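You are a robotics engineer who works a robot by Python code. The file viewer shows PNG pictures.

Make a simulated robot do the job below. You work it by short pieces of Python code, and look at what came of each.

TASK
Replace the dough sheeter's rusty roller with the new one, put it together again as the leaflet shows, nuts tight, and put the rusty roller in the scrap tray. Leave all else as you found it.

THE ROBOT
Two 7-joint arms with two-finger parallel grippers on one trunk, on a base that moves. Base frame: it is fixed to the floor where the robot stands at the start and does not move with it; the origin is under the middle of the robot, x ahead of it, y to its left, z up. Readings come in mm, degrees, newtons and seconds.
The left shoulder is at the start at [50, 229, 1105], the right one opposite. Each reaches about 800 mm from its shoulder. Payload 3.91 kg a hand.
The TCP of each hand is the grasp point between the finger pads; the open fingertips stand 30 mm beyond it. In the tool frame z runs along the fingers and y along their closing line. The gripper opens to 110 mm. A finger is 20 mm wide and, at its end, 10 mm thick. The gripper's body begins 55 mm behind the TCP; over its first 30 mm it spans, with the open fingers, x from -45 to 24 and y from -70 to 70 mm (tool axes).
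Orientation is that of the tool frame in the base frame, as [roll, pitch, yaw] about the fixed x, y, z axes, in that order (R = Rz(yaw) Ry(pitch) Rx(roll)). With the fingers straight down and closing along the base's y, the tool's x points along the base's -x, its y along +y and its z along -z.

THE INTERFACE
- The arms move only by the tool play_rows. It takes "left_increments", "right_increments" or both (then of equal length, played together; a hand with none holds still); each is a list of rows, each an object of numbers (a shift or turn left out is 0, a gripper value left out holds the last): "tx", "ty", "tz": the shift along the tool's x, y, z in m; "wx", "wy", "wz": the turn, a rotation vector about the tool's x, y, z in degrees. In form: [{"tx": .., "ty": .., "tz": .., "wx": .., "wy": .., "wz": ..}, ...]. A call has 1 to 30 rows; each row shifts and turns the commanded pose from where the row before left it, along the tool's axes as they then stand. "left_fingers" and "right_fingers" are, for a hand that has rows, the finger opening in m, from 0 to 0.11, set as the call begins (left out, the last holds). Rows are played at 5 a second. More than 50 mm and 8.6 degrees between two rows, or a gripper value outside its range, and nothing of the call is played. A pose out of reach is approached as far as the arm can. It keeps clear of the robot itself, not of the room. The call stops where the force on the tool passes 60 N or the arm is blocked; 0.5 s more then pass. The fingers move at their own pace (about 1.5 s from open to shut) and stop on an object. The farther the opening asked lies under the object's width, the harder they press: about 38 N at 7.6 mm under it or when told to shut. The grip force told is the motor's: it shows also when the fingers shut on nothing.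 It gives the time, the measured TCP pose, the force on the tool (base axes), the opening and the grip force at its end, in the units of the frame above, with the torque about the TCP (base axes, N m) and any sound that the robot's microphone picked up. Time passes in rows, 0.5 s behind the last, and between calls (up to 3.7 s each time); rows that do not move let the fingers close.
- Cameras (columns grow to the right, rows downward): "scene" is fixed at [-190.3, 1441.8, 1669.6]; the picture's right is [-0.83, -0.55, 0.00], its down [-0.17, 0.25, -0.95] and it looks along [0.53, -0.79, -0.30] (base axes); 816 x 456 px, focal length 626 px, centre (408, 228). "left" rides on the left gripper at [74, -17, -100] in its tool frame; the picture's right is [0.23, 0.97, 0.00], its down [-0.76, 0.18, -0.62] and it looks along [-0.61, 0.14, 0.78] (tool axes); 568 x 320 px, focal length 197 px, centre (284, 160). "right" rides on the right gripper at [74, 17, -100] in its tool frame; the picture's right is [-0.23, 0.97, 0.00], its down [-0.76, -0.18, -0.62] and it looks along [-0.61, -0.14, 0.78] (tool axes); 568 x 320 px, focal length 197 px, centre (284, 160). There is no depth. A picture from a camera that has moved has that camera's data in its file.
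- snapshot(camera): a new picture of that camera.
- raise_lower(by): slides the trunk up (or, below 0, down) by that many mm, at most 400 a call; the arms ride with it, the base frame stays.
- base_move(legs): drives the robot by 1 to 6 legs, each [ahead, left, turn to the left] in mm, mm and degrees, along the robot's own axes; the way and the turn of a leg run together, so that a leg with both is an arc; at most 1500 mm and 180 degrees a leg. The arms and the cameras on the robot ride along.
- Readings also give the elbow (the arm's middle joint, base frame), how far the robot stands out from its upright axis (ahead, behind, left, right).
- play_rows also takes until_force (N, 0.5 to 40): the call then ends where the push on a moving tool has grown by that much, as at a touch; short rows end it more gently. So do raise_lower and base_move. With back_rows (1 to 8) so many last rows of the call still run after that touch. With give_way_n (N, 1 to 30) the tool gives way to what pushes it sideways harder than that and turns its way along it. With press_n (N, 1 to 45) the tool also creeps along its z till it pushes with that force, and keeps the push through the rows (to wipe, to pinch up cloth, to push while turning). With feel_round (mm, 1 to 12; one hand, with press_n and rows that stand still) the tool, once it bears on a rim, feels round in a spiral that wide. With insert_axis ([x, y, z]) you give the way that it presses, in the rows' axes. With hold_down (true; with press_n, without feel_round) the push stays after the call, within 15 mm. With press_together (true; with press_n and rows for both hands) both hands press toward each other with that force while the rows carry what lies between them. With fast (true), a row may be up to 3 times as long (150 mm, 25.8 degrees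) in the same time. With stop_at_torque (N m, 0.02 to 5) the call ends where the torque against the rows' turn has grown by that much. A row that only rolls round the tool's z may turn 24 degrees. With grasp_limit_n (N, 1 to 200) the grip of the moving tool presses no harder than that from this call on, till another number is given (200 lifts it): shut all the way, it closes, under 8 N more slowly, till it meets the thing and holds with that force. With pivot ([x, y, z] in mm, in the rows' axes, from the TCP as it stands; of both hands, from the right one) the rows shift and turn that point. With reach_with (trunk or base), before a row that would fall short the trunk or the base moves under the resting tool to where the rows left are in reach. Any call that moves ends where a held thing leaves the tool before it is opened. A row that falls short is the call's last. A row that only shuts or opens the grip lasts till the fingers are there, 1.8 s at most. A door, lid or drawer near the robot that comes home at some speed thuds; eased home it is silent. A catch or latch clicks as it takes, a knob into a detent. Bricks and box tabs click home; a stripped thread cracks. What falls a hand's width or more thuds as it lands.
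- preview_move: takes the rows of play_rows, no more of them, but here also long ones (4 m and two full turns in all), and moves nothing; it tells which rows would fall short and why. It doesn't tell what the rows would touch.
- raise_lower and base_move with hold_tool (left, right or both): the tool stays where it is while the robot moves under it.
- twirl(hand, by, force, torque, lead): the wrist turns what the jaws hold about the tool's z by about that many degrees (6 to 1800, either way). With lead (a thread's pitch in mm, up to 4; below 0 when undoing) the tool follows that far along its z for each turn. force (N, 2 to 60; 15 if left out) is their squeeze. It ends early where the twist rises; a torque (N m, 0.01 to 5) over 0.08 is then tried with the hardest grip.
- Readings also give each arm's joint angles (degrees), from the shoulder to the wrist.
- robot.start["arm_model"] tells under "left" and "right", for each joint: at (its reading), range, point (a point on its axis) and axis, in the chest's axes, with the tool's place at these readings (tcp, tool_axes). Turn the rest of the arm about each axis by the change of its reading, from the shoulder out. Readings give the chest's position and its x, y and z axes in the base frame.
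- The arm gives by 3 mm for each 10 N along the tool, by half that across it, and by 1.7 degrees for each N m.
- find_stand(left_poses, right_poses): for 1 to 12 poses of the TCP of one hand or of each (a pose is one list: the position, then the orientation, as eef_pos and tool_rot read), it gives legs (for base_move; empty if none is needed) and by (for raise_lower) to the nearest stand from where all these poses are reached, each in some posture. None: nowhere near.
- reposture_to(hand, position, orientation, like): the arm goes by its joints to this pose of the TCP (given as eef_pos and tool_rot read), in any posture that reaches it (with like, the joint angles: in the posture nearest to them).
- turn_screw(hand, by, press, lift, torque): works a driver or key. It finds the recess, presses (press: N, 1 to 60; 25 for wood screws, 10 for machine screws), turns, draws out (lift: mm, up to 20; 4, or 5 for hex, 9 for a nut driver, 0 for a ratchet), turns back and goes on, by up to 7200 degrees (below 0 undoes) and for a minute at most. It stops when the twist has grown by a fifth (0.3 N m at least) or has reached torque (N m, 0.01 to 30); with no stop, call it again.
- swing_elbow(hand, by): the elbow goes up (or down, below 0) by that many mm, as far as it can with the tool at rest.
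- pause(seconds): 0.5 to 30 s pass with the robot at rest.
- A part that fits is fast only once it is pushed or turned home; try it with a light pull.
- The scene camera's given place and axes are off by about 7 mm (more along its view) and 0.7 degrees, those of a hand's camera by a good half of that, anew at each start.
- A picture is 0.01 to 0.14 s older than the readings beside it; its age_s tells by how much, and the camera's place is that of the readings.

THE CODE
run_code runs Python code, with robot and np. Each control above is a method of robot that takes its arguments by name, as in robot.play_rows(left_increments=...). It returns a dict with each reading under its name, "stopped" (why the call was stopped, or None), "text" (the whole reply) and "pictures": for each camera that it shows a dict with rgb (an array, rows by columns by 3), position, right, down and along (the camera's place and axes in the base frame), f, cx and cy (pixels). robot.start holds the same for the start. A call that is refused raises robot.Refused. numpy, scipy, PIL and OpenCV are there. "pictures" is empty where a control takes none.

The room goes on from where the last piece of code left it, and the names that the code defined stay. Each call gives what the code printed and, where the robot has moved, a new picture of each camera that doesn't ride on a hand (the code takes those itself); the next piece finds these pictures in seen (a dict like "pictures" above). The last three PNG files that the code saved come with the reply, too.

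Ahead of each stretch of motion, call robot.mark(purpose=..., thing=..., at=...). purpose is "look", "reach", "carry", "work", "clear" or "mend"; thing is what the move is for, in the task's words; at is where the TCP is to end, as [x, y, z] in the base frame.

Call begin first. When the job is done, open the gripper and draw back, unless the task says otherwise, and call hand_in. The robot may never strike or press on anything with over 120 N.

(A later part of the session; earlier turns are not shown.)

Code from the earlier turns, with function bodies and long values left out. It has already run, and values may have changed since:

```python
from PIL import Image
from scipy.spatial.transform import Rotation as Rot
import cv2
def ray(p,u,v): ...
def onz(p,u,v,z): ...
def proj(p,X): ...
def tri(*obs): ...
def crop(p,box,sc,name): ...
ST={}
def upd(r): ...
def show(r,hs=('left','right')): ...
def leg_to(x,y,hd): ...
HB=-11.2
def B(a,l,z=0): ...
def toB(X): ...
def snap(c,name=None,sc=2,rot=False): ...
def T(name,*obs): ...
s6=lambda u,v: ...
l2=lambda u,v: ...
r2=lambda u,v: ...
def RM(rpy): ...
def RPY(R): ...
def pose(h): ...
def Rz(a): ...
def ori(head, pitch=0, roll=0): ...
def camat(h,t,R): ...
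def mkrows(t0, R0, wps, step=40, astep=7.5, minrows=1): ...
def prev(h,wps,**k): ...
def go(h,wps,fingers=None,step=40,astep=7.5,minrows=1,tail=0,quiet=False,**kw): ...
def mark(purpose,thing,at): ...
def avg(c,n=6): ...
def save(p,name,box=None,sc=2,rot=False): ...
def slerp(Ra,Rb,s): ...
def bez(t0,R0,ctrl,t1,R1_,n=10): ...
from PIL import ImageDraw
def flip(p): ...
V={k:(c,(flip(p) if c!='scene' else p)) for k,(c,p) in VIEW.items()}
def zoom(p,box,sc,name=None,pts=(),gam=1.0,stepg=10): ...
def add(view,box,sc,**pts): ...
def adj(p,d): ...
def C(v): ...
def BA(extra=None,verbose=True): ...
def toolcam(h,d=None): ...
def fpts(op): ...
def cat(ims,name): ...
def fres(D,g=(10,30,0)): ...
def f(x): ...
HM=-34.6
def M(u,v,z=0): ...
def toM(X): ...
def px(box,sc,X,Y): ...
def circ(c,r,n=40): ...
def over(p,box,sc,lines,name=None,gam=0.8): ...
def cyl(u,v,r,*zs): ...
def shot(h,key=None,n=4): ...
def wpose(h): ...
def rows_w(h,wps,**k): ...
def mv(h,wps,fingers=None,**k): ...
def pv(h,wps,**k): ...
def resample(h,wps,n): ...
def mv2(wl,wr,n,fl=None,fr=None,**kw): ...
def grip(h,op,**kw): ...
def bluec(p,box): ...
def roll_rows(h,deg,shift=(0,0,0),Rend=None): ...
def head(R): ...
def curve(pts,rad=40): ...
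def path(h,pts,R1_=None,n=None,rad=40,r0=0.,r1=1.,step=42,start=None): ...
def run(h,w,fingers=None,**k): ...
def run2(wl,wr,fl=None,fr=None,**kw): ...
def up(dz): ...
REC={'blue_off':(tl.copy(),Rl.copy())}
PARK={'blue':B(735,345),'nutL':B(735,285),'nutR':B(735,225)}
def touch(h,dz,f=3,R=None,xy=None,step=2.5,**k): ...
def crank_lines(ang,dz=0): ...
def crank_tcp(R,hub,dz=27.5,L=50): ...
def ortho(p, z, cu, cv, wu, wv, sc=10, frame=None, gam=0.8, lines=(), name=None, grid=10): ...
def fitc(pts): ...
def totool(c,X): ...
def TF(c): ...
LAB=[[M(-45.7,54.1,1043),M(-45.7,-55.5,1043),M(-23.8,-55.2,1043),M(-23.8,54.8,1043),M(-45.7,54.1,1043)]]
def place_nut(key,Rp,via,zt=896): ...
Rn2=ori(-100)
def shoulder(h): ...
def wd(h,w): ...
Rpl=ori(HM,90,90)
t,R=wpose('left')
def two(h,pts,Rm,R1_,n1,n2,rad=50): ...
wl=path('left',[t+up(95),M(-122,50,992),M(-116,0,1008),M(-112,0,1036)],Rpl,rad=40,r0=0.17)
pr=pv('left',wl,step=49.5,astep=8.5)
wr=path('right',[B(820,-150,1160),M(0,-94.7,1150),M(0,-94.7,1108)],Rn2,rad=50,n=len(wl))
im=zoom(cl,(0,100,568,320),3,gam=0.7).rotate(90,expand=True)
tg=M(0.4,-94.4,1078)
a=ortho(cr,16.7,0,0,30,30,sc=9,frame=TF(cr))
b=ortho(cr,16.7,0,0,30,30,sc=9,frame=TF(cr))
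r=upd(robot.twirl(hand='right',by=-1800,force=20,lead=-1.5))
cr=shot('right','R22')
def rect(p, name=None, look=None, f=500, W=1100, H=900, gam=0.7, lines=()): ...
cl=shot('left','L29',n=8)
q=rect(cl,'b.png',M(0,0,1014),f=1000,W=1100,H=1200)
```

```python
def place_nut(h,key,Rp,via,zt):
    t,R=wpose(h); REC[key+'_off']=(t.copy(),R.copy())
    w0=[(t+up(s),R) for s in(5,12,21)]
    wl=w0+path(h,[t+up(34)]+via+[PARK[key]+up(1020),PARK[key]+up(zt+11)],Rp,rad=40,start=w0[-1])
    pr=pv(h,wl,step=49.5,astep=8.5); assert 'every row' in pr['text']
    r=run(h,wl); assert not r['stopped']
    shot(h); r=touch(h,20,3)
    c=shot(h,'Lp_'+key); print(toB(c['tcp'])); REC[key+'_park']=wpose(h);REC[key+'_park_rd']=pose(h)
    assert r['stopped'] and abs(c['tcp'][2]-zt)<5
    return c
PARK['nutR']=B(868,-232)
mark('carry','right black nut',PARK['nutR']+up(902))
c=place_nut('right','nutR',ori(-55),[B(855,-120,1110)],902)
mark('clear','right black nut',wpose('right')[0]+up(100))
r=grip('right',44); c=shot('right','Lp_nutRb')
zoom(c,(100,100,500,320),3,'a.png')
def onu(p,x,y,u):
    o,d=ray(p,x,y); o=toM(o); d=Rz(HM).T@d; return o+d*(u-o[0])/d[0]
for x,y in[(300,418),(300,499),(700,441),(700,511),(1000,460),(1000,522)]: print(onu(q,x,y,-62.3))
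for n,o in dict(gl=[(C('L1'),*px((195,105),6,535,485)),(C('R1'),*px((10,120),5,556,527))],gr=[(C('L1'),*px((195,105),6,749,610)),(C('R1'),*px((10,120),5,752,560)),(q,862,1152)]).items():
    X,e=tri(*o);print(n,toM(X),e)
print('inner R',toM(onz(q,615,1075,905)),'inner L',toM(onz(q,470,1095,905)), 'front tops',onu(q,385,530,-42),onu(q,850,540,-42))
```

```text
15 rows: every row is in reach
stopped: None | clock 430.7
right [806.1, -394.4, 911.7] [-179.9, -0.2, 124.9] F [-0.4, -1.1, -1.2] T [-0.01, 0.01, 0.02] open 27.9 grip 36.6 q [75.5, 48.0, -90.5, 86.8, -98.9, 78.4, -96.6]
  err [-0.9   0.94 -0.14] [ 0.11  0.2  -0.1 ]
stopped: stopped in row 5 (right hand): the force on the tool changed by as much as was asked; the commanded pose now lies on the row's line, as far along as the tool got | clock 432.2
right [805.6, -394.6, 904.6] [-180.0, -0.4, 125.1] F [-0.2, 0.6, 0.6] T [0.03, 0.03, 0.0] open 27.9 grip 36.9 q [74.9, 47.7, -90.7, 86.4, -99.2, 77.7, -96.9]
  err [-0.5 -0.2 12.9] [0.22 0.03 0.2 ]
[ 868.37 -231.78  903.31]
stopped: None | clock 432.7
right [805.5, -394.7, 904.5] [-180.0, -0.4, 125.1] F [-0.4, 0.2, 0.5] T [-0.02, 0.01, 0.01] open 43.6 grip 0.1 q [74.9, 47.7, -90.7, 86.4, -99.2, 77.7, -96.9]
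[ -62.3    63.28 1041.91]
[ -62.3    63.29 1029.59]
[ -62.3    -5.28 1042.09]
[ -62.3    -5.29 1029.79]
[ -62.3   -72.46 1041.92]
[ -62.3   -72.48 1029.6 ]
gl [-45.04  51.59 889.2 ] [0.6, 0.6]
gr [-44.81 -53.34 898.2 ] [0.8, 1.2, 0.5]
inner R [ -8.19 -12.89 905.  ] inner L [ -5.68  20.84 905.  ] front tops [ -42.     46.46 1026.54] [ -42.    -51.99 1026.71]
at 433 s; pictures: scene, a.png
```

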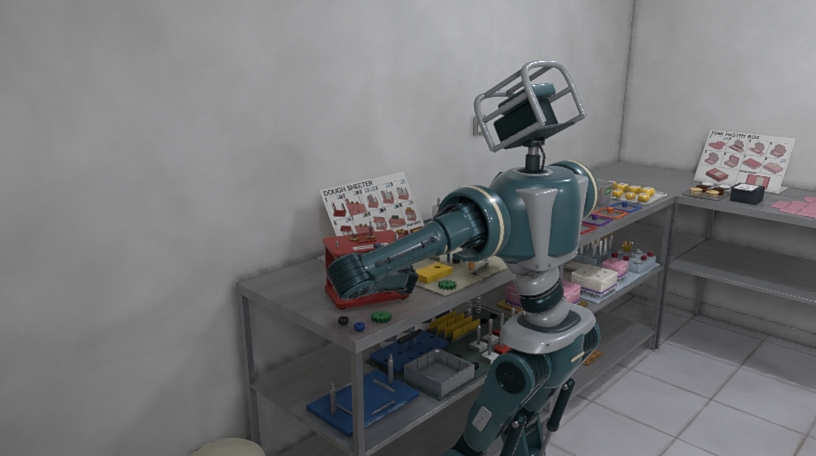

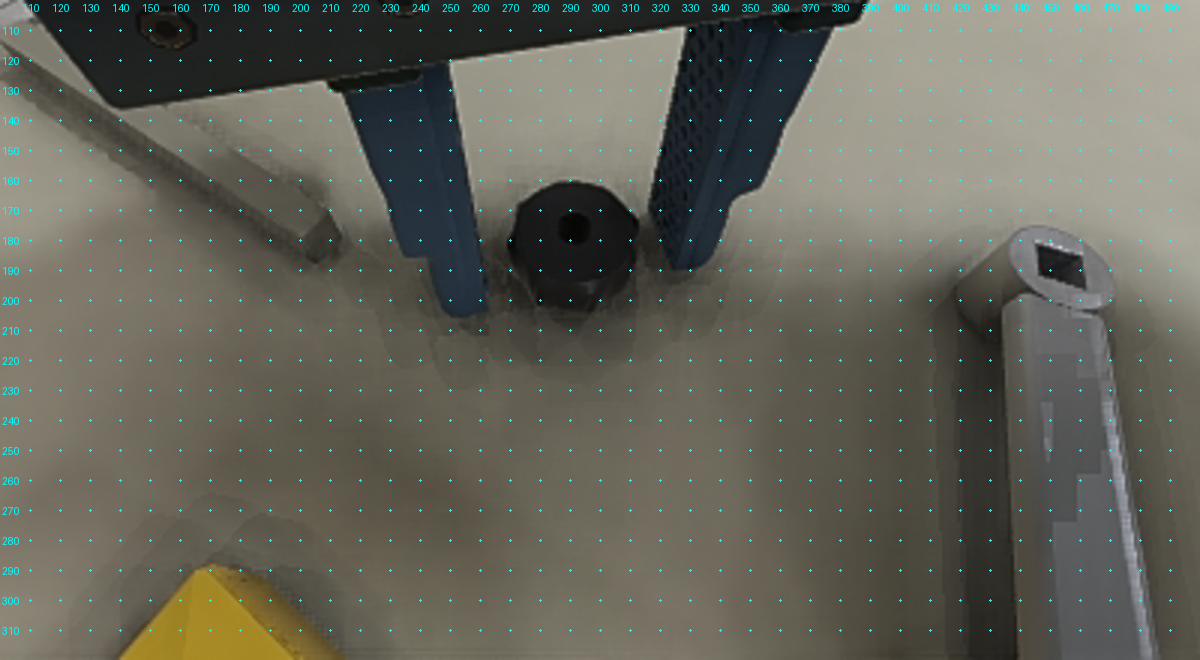

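```python
print(ST['stands out'],ST['robot x, y, heading'])
ims=[]
for k in('L23b','L18b','R17','L6'):
    ims.append(Image.fromarray((255*(V[k][1]['rgb']/255.)**0.7).astype(np.uint8)).resize((852,480),Image.LANCZOS))
o=Image.new('RGB',(1704,960))
for i,im in enumerate(ims): o.paste(im,(852*(i%2),480*(i//2)))
o.save('a.png')
def arm_q(h):
    return ST[h+'_joint angles']
Rv=ori(HM+55)
pp=[list(map(float,np.r_[X,RPY(R_)])) for X,R_ in[(M(45.5,26,1035),Rv),(M(45.5,26,1210),Rv),(B(1027,-325,1035),ori(HB)),(B(1027,-403,1035),ori(HB)),(B(1027,-403,1100),ori(HB))]]
print(robot.find_stand(right_poses=pp)['text'])
```

```text
[558.0, 295.0, 579.0, 507.0] [367.4, -27.9, -11.5]
legs: [[0.0, -150.0, 0.0], [0.0, 0.0, 60.0]]
by: 0.0
at 433 s; pictures: scene, a.png
```

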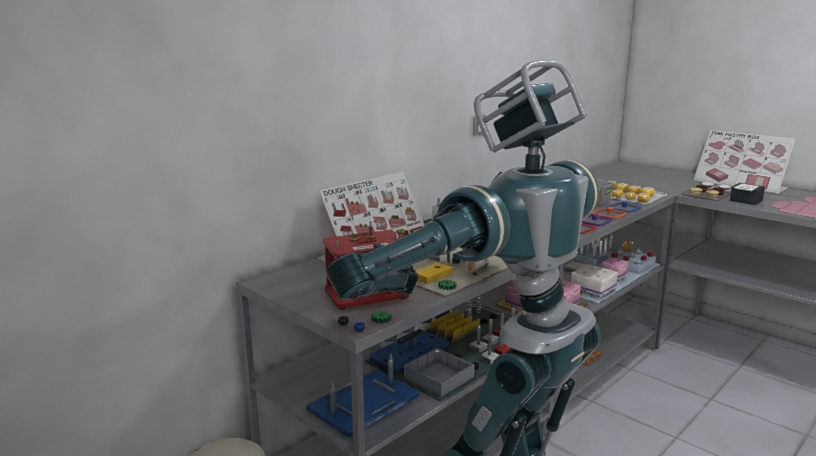

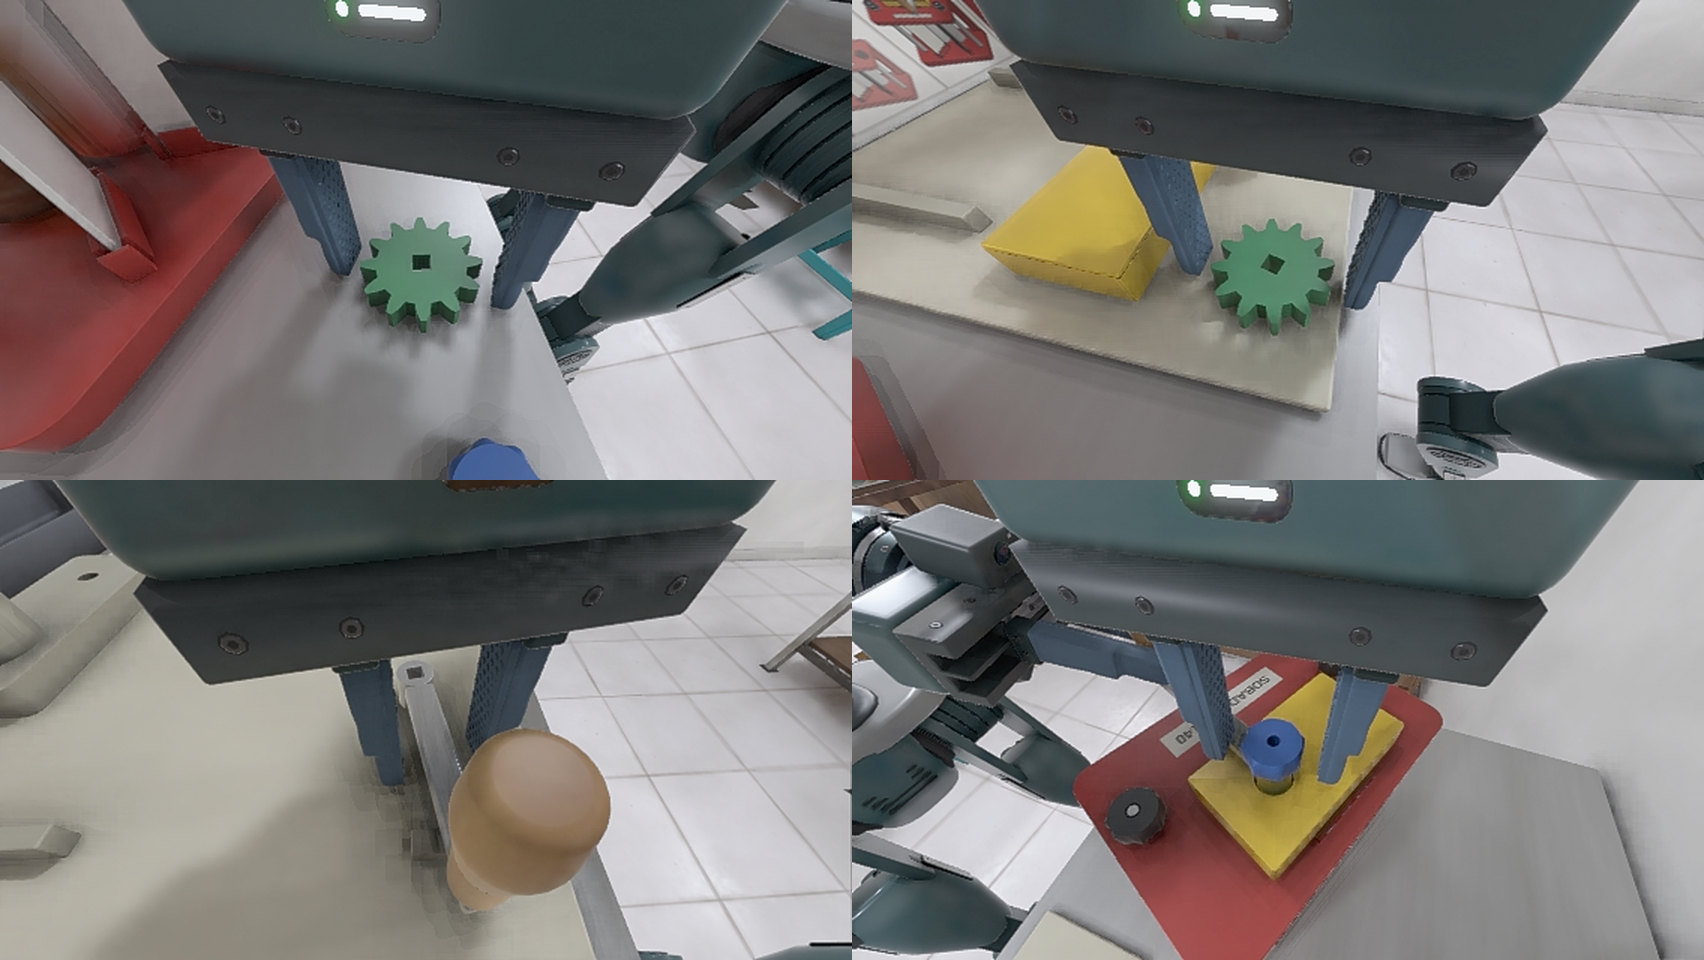

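```python
t,R=wpose('right')
mark('reach','rusty roller',M(30,-230,1170))
wr=path('right',[t+up(140),B(835,-215,1120)],ori(-5),rad=50,r0=0.2)
r=run('right',wr)
r=upd(robot.raise_lower(by=45,hold_tool='left')); show(r)
tg=B(374,43)
r=upd(robot.base_move(legs=[leg_to(tg[0],tg[1],HB+17)],hold_tool='left')); print(r['text'])
cl=shot('left','L30',n=8); cr=shot('right','R23',n=8); print(toM(cl['tcp']),toM(cr['tcp']),toB(shoulder('left')),toB(shoulder('right')))
PL=[[M(-62.3,100,z),M(-62.3,-100,z)] for z in(1042,1029.7)]+cyl(45.3,-27,2.8,1097)+cyl(0,-94.7,4,1061)
q=rect(cl,'b.png',M(0,0,1014),f=900,W=1000,H=900,lines=PL)
over(cr,(0,100,568,320),3,PL+LAB,'a.png')
```

```text
stopped: None | clock 434.7
right [775.1, -370.9, 1120.9] [-179.9, 0.3, 175.1] F [0.3, 0.2, 0.5] T [-0.01, 0.03, -0.01] open 43.6 grip 0.2 q [94.6, 51.6, -79.8, 99.1, -85.1, 103.0, -138.3]
  err [-0.94  0.76 -0.4 ] [-0.13 -0.29  0.1 ]
stopped: None | clock 436.1
left [803.2, 69.1, 1034.4] [90.1, -0.1, 55.5] F [-0.6, -0.4, 0.4] T [0.0, 0.0, -0.03] open 44.1 grip 0.1 q [47.9, 68.1, -100.6, 129.8, -65.8, -54.9, 30.2]
right [775.3, -370.3, 1165.1] [-180.0, 0.2, 175.0] F [0.5, -0.4, 0.1] T [-0.02, 0.01, 0.0] open 43.6 grip 0.0 q [95.9, 51.6, -81.6, 98.9, -84.5, 102.1, -138.2]
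clock: 439.1
left_eef_pos: [803.3, 68.2, 1034.6]
left_tool_rot: [90.1, -0.1, 55.5]
left_wrist_force: [0.2, 0.1, 0.2]
left_ft_torque: [-0.03, 0.01, 0.01]
left_opening: 44.1
left_grip_force: 0.0
left_joint angles: [53.4, 49.7, -98.4, 120.5, -60.5, -41.7, 25.9]
left_elbow: [549.3, 442.2, 1135.1]
right_eef_pos: [867.6, -235.9, 1166.2]
right_tool_rot: [-179.9, 0.2, -167.8]
right_wrist_force: [0.1, 0.4, 0.5]
right_ft_torque: [-0.01, 0.01, -0.01]
right_opening: 43.6
right_grip_force: 0.1
right_joint angles: [95.8, 51.6, -81.6, 98.9, -84.5, 102.1, -138.2]
right_elbow: [676.9, -461.8, 1292.0]
trunk travel left (down, up): [-486.0, 17.0]
robot x, y, heading: [378.6, -30.1, 5.8]
stands out: [515.0, 295.0, 515.0, 526.0]
chest position: [375.0, -30.5, 1266.5]
chest axes: [[0.9949, 0.1013, -0.0003], [-0.1013, 0.9949, 0.0001], [0.0003, 0.0, 1.0]]
[-113.84   -1.3  1035.67] [ 111.6  -214.79 1165.37] [ 354.59  276.54 1266.51] [ 488.6  -161.44 1266.46]
at 439 s; pictures: scene, b.png, a.png
```

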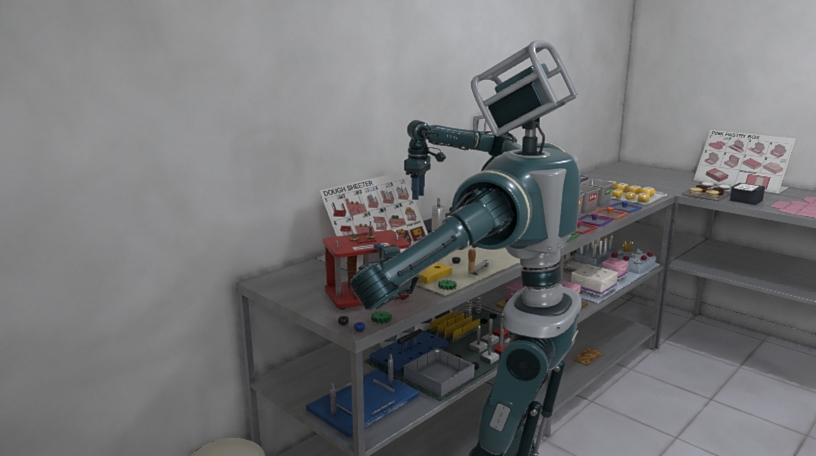

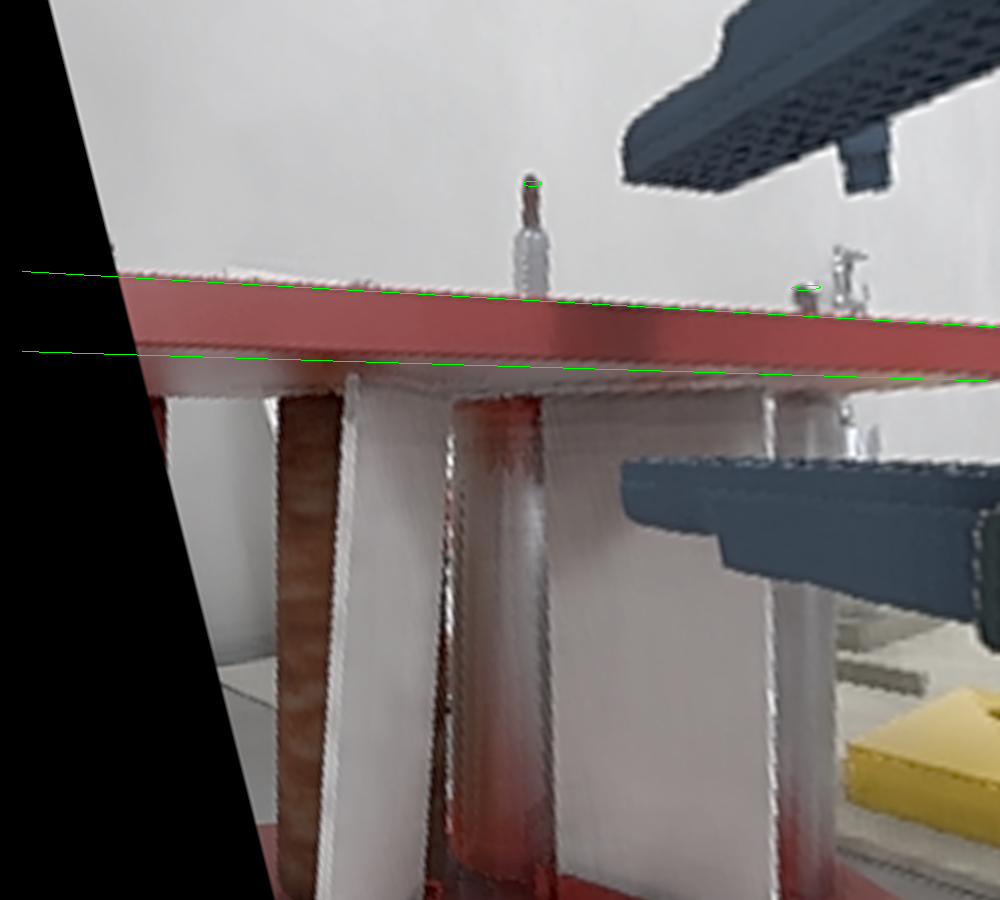

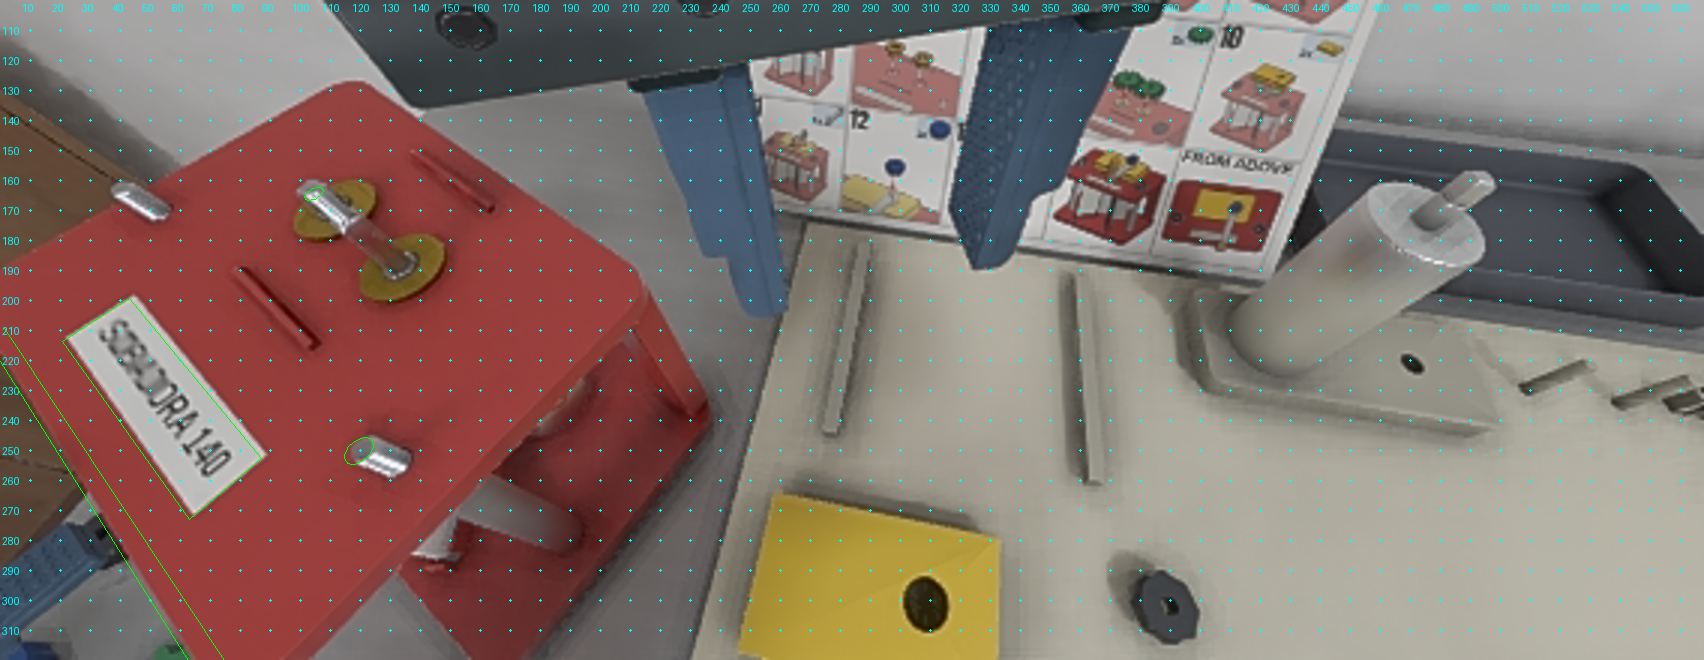

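```python
tg=M(-40,-0.5,1036.4)
mark('reach','top plate',tg)
r=run('left',path('left',[M(-80,-0.5,1036.4),tg],Rpl,n=4,rad=10),fingers=32)
cl=shot('left','L31',n=6); print(toM(cl['tcp']))
q=rect(cl,'b.png',M(10,0,1020),f=700,W=1100,H=700,lines=PL)
```

```text
stopped: None | clock 440.2
left [865.9, 27.0, 1036.3] [90.0, -0.2, 55.5] F [0.6, -0.4, -0.9] T [-0.05, 0.02, 0.03] open 31.7 grip 0.1 q [56.4, 38.1, -95.0, 108.3, -53.8, -38.3, 24.2]
  err [1.36 0.07 0.97] [ 0.16 -0.11  0.1 ]
[ -40.22   -1.75 1034.99]
at 440 s; pictures: scene, b.png
```

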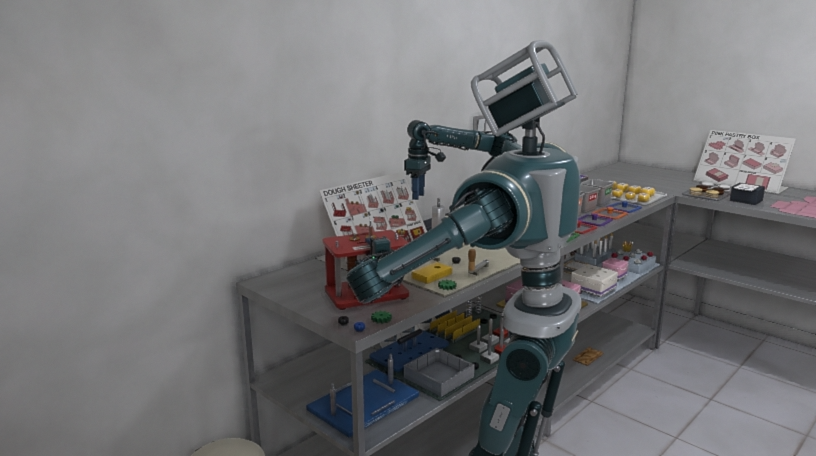

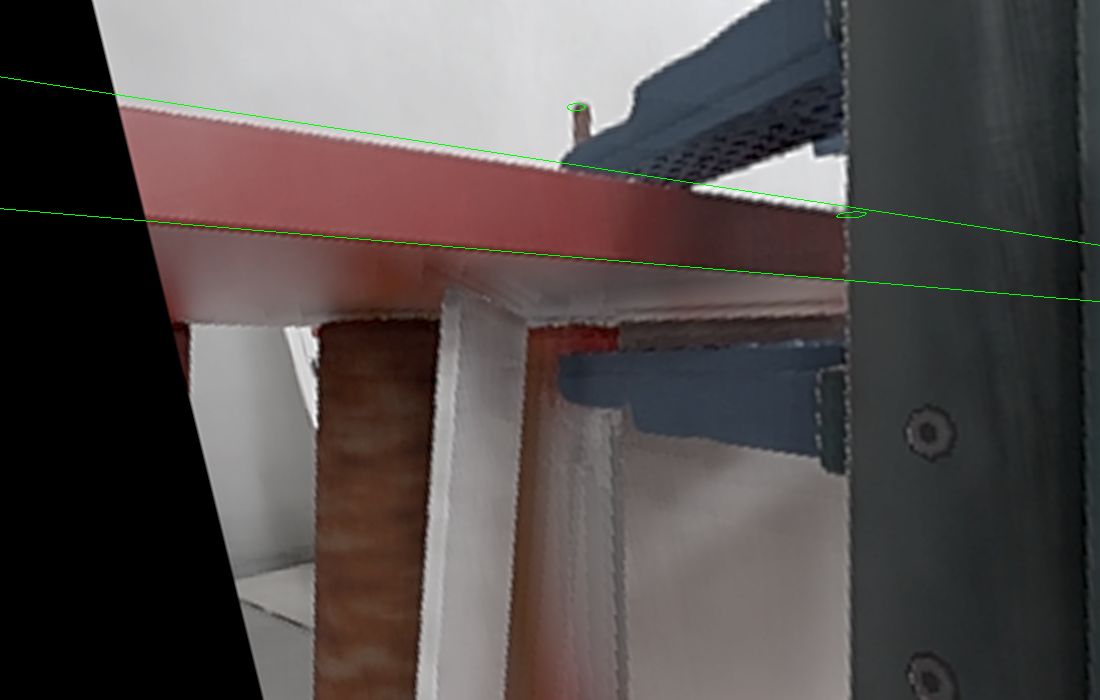

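```python
def still(h,n=3,**k):
    r=upd(robot.play_rows(**{h+'_increments':[dict(tx=0.)]*n},**k)); return r
def FT(r,h): return Rz(HM).T@np.array(r.get(h+'_mean force',r[h+'_wrist_force'])),Rz(HM).T@np.array(r[h+'_ft_torque'])
r=grip('left',0,grasp_limit_n=200); print(FT(r,'left'))
cl=shot('left','L32',n=8); cr=shot('right','R24',n=8); REC['plate_on']=wpose('left');REC['plate_on_rd']=pose('left'); print(toM(cl['tcp']),RPY(cl['R']))
t,R=wpose('left')
mark('carry','top plate',t+up(85))
r=mv('left',[(t+up(6),R)],step=2,tail=3,until_force=22); print(FT(r,'left'))
cl=shot('left','L33',n=8); cr=shot('right','R25',n=8); print(toM(cl['tcp']),RPY(cl['R']))
q=rect(cl,'b.png',M(10,0,1020),f=700,W=1100,H=500,lines=PL)
cat([zoom(C(k),(0,115,240,320),3) for k in('R24','R25')],'a.png')
```

```text
stopped: None | clock 441.0
left [865.3, 26.5, 1035.6] [90.1, -0.1, 55.6] F [0.1, 0.7, 2.5] T [0.02, 0.13, 0.04] open 11.9 grip 37.8 q [56.6, 38.2, -95.1, 108.5, -53.3, -38.3, 24.0]
(array([0.07, 0.04, 0.56]), array([-0.06,  0.12,  0.04]))
[ -39.59   -0.67 1035.05] [90.18 -0.26 55.65]
stopped: None | clock 442.4
left [866.1, 26.4, 1038.4] [91.1, 0.0, 55.7] F [-0.4, 0.7, -10.0] T [0.3, 0.49, 0.09] open 11.9 grip 38.3 q [58.5, 38.5, -96.5, 109.7, -50.5, -39.1, 22.7]
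  err [ 0.8 -0.1 -3.2] [0.48 0.88 0.1 ]
(array([ 0.21,  0.05, -9.87]), array([-0.03,  0.57,  0.09]))
[ -40.58    1.43 1037.97] [91.03 -0.1  55.77]
at 442 s; pictures: scene, b.png, a.png
```

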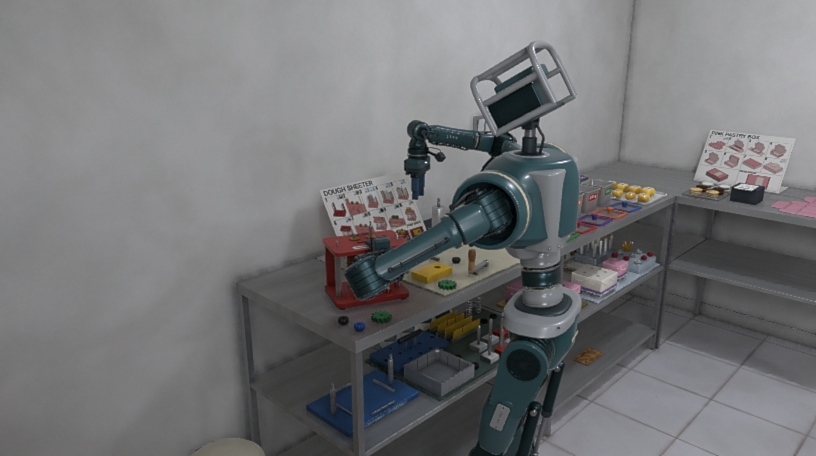

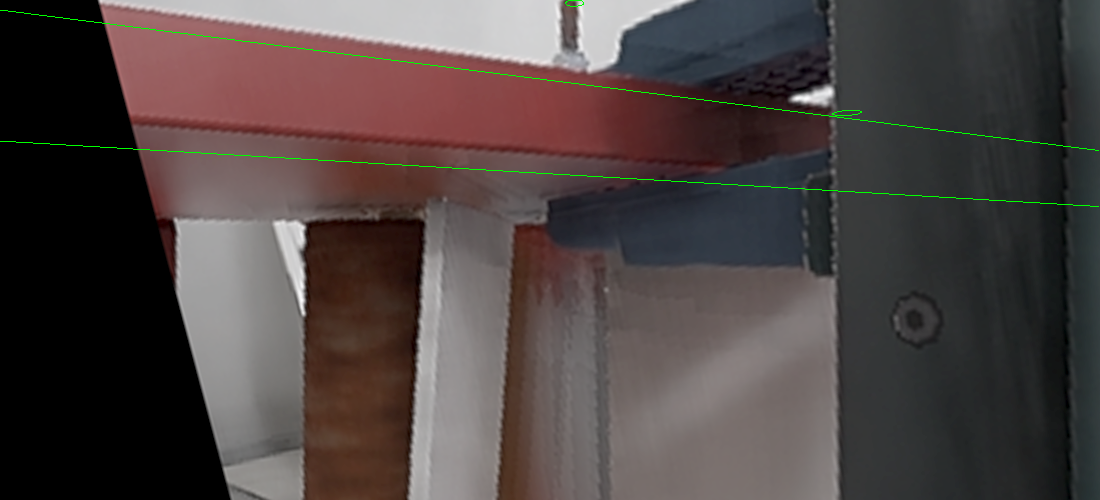

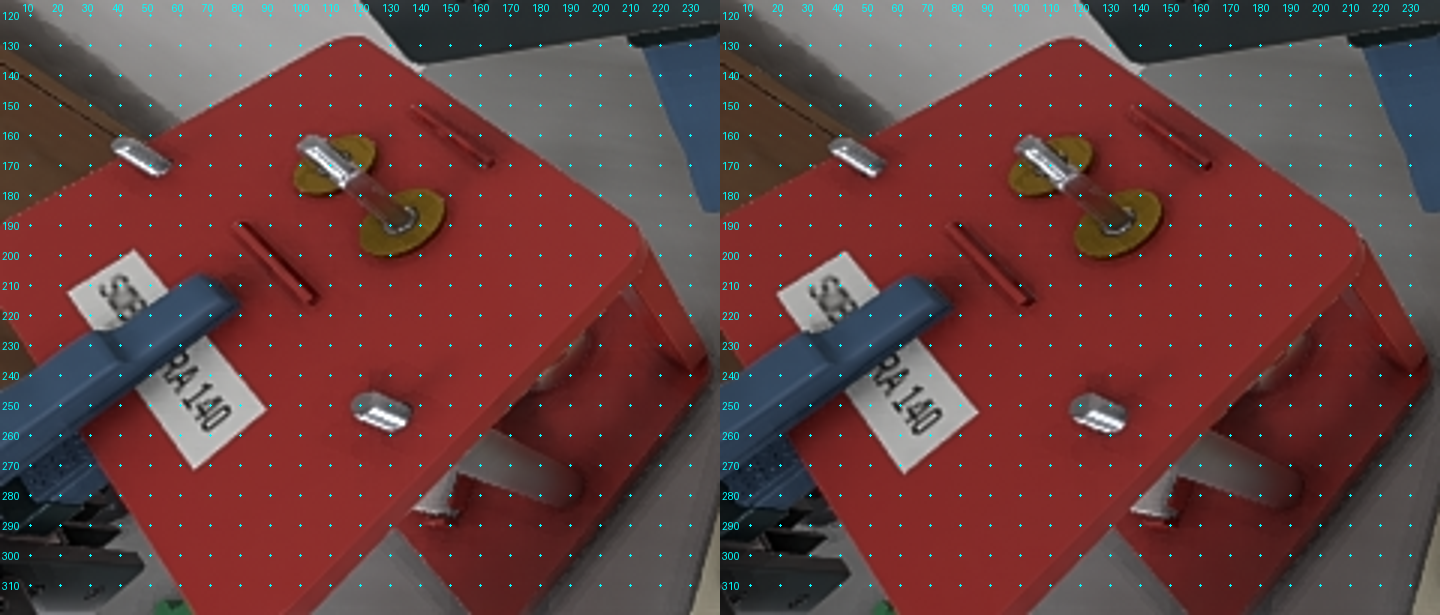

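```python
cat([zoom(C(k),(240,200,320,320),8,gam=0.7) for k in('L32','L33')],'a.png')
def prof(c,row,u0,u1): 
    return c['rgb'][row-2:row+3,u0:u1,1].astype(float).mean(0).round().astype(int)
for k in('L32','L33'):
    print(k,prof(C(k),298,235,295))
```

```text
L32 [ 59  59  58  59  58  42  30  26  49  60  60  60  62  63  63  64  64  65
  65  66  67  68  69  71  73  75  77  79  81  83  84  85  86  87  87  84
 100 139 135 135 135 134 134 133 133 131 131 130 130 128 128 128 128 127
 126 126 125 124 123 123]
L33 [ 58  58  57  59  57  40  29  27  50  59  59  60  62  62  63  64  64  65
  65  66  67  68  69  70  72  74  76  78  80  82  83  84  85  86  87  84
 103 141 137 136 136 136 135 134 133 133 132 132 131 130 129 128 128 127
 126 126 124 124 123 122]
at 442 s; pictures: a.png
```

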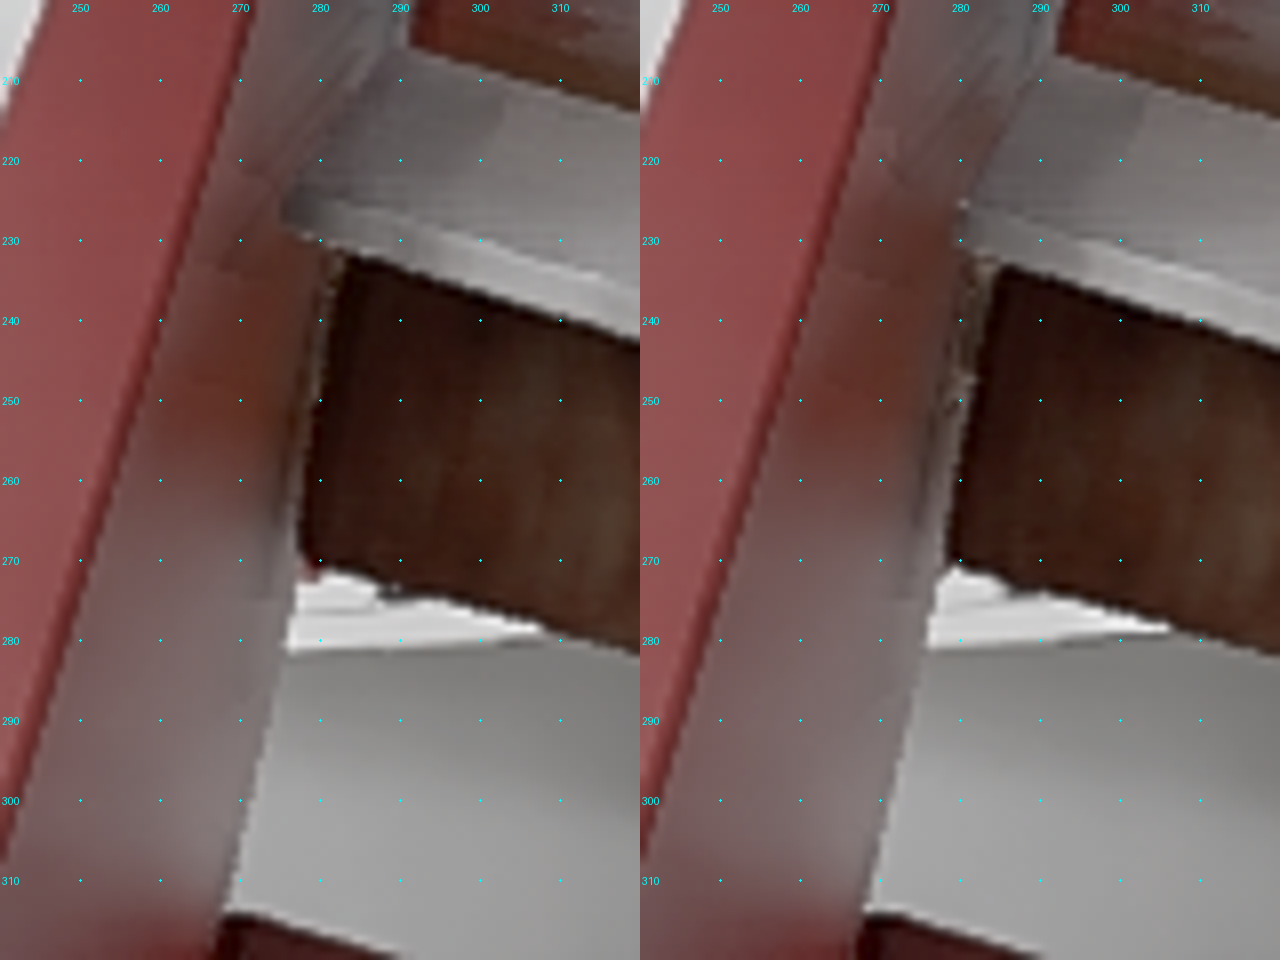

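```python
SAG={'left':np.eye(3),'right':np.eye(3)}
def go(h,wps,fingers=None,step=40,astep=7.5,minrows=1,tail=0,quiet=False,**kw):
    t,R=pose(h); S=SAG[h].T
    rows=mkrows(t,R@S,[(a,b@S) for a,b in wps],step=step,astep=astep,minrows=minrows)+[dict(tx=0.)]*tail
    while rows:
        part,rows=rows[:30],rows[30:]
        a={h+'_increments':part}
        if fingers is not None: a[h+'_fingers']=fingers/1000
        r=upd(robot.play_rows(**a,**kw))
        if r['stopped']: break
    if not quiet:
        show(r,(h,)); t,R=pose(h)
        print('  err',t-np.array(wps[-1][0]),np.degrees(Rot.from_matrix(R@wps[-1][1].T).as_rotvec()))
    return r
def rows_w(h,wps,**k):
    t,R=wpose(h); S=SAG[h].T
    return mkrows(t,R@S,[(a,b@S) for a,b in wps],**k)
ax=Rpl.T@(Rz(HM)@np.array([0,1.,0])); SAG['left']=Rot.from_rotvec(ax*np.radians(0.95)).as_matrix()
Rplate=RM([90.08,-0.15,55.6])
t,R=wpose('left')
r=mv('left',[(t+up(2),Rplate),(t+up(32),Rplate)],step=4,tail=3,until_force=8); print(FT(r,'left'))
cl=shot('left','L34',n=8); cr=shot('right','R26',n=8); print(toM(cl['tcp']),RPY(cl['R']))
q=rect(cl,'b.png',M(20,0,1040),f=800,W=1100,H=600)
zoom(cr,(0,100,260,320),4,'a.png')
```

```text
stopped: None | clock 445.7
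left [865.5, 27.8, 1072.1] [89.2, -0.1, 55.0] F [-0.1, 0.0, -11.8] T [0.45, 0.6, 0.02] open 11.9 grip 38.1 q [61.0, 39.8, -95.0, 113.2, -47.0, -38.9, 20.1]
  err [-0.6  1.4  1.7] [-0.54 -0.7  -0.6 ]
(array([  0.01,  -0.17, -12.14]), array([0.03, 0.75, 0.02]))
[ -40.98    0.76 1072.54] [89.15 -0.12 55.17]
at 446 s; pictures: scene, b.png, a.png
```

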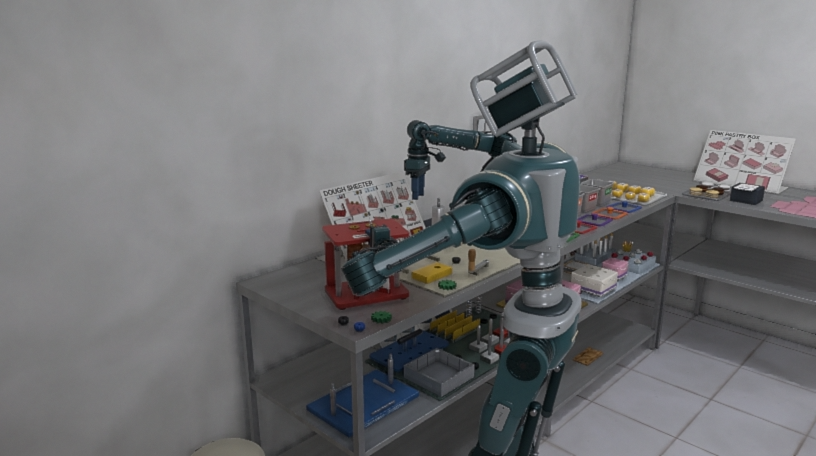

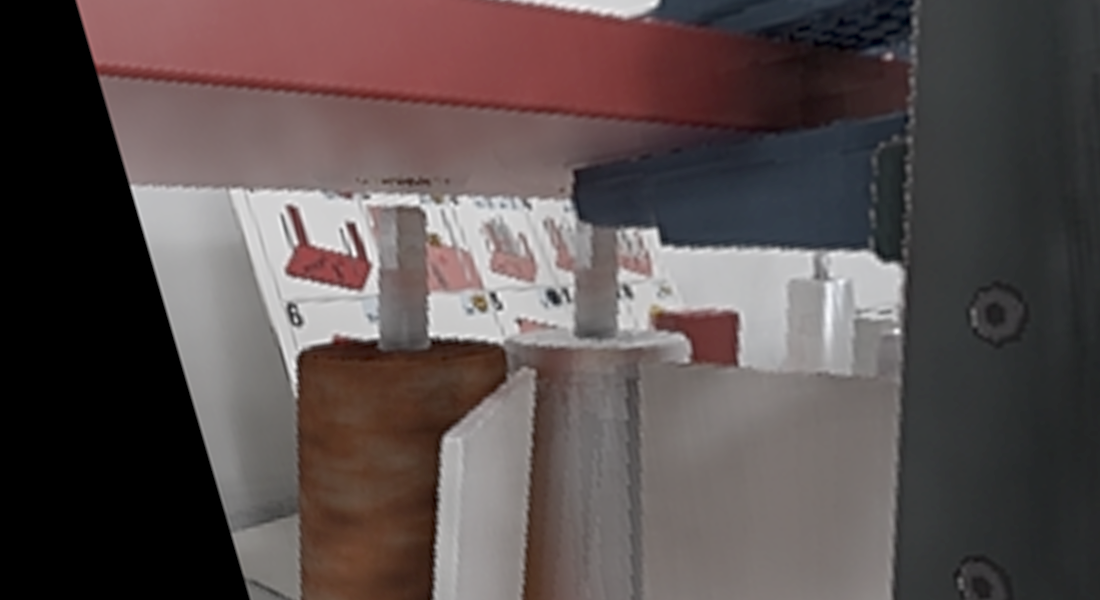

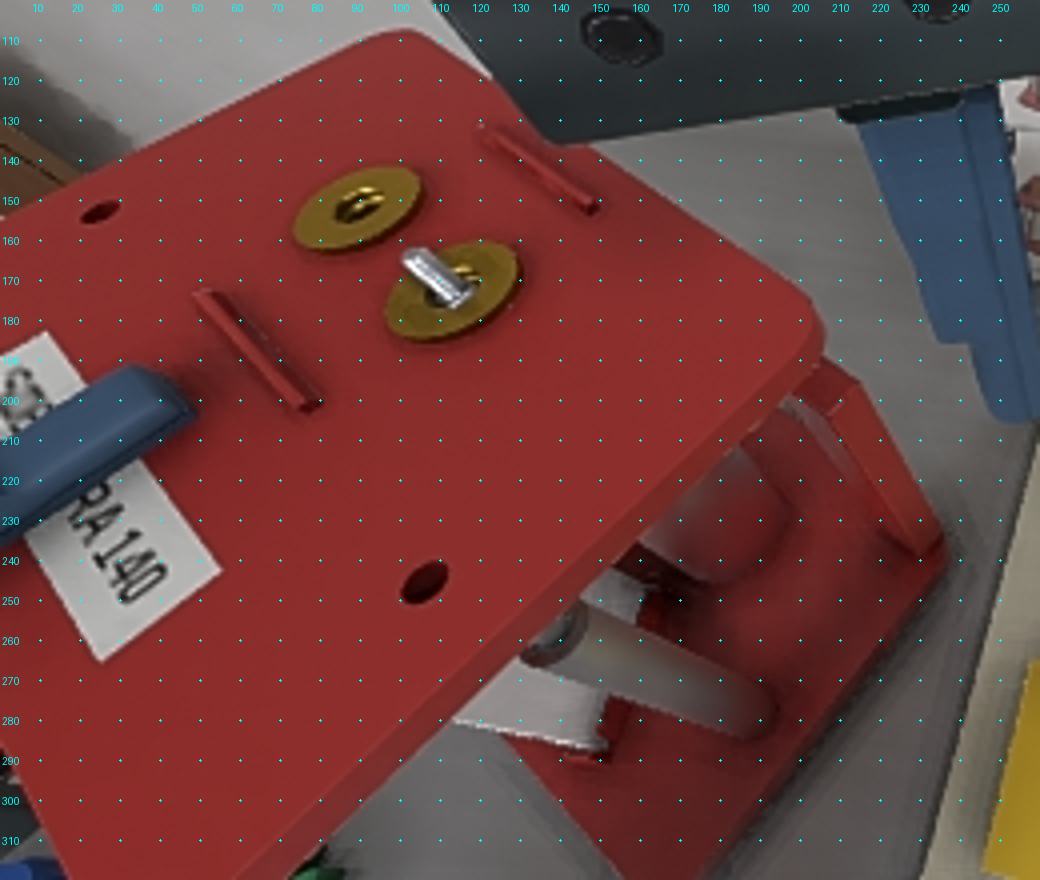

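```python
SAG['left']=np.eye(3); Rplate=RM([90.05,-0.15,55.5])
t,R=wpose('left')
r=mv('left',[(t+up(8),Rplate),(t+up(44),Rplate)],step=10,until_force=8); print(FT(r,'left'))
cl=shot('left','L35',n=8); cr=shot('right','R27',n=8); print(toM(cl['tcp']),RPY(cl['R'])); REC['plate_up']=wpose('left');REC['plate_up_rd']=pose('left')
q=rect(cl,'b.png',M(20,0,1060),f=800,W=1100,H=700)
t,R=wpose('left')
Rhold=Rz(38)@Rplate
th=B(800,470,1120)
wl=path('left',[M(-45,150,1120),th],Rhold,rad=80)
print(wd('left',wl)); pv('left',wl,step=49.5,astep=8.5)
corners=[Rplate.T@(M(u,v,1036)-M(-40,-0.5,1036)) for u,v in[(-62,116),(-62,-117),(99,-117),(99,116)]]
print([toB(th+Rhold@c).round() for c in corners],[toM(th+Rhold@c).round() for c in corners])
```

```text
stopped: None | clock 448.2
left [863.6, 27.0, 1116.5] [89.6, -0.4, 55.7] F [0.2, 0.1, -12.4] T [0.38, 0.57, -0.02] open 11.9 grip 38.3 q [69.1, 41.0, -97.3, 118.3, -36.8, -41.6, 15.8]
  err [-1.9 -0.8  0.4] [-0.05 -0.51  0.2 ]
(array([  0.11,   0.2 , -12.4 ]), array([-0.01,  0.68, -0.02]))
[ -40.81   -0.62 1116.45] [89.55 -0.41 55.61]
[349, 358, 368, 372, 369, 360, 348, 338, 332]
9 rows: every row is in reach
[array([ 749.,  577., 1120.]), array([ 808.,  352., 1120.]), array([ 964.,  392., 1120.]), array([ 905.,  618., 1120.])] [array([-279.,  315., 1120.]), array([-136.,  132., 1120.]), array([  -9.,  231., 1120.]), array([-152.,  414., 1120.])]
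at 448 s; pictures: scene, b.png
```

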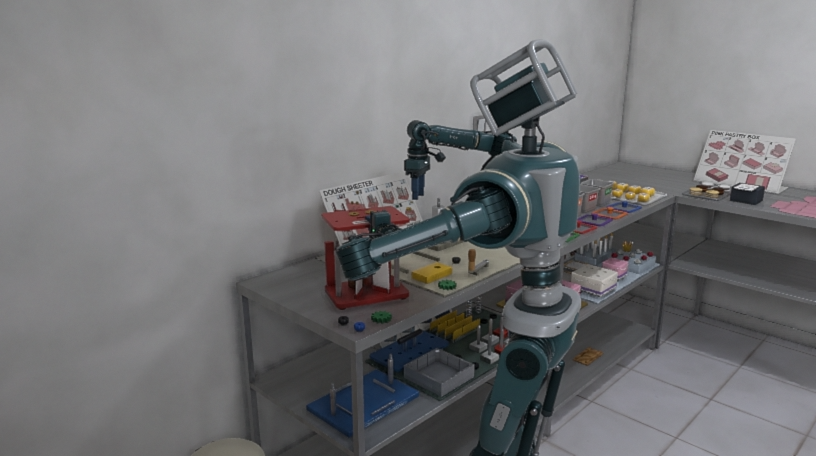

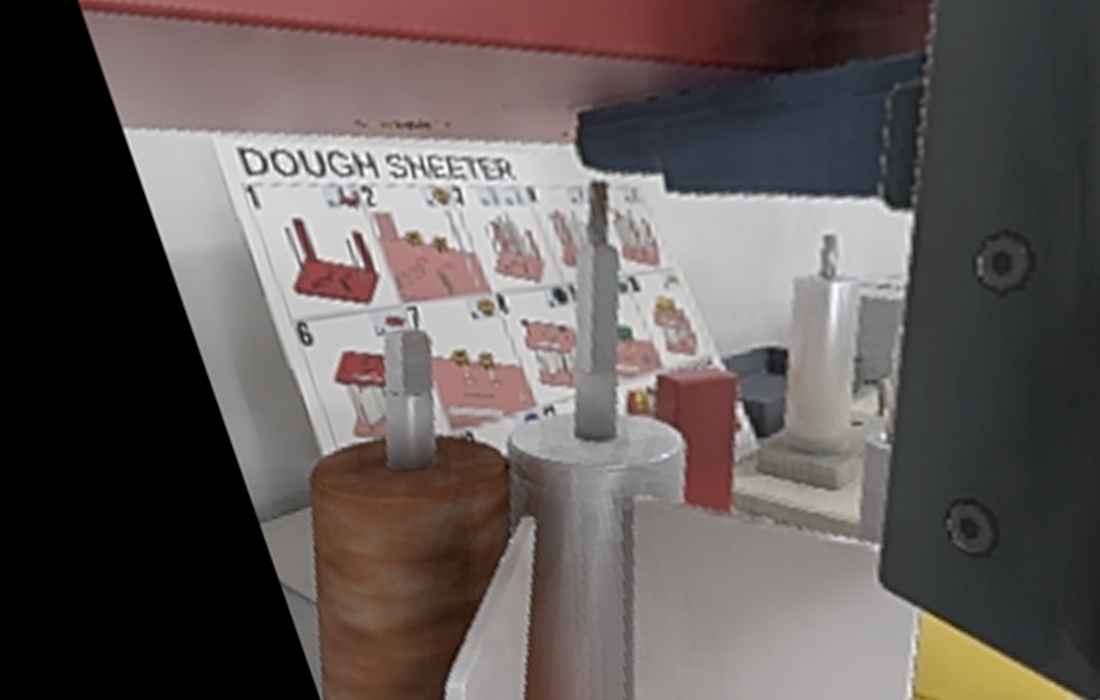

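```python
shot('right')
Rv=ori(HM+55)
wl=path('left',[M(-40,268,1122)],Rplate,n=9)
tr_,Rr=wpose('right')
wr=[(tr_,Rr)]*2+path('right',[M(50,-20,1175),M(45.7,26,1150)],Rv,n=8,rad=40)
pv('left',wl,step=49.5,astep=8.5)
mark('reach','rusty roller',wr[-1][0])
r=run2(wl,wr,fr=66); print(r['right_elbow'])
cr=shot('right','R28',n=10); print(toM(cr['tcp']),RPY(cr['R']))
zoom(cr,(150,100,450,320),5,'a.png',gam=0.7)
ortho(cr,1028,40,0,70,115,sc=7,name='b.png')
```

```text
9 rows: every row is in reach
stopped: None | clock 451.8
left [1016.6, 248.9, 1120.8] [90.3, 0.1, 55.8] F [1.3, -0.5, -12.3] T [0.42, 0.59, -0.02] open 11.9 grip 38.4 q [42.2, 38.1, -35.3, 77.0, -59.8, 23.7, 21.8]
right [949.7, 0.4, 1151.6] [180.0, 0.1, -159.8] F [0.3, 0.5, 0.3] T [0.01, 0.02, 0.01] open 65.5 grip 0.0 q [95.9, 5.2, -85.1, 53.1, -88.6, 97.8, -146.1]
[756.4, -228.7, 1303.7]
[  43.98   24.05 1151.03] [-179.95   -0.07 -159.8 ]
at 452 s; pictures: scene, a.png, b.png
```

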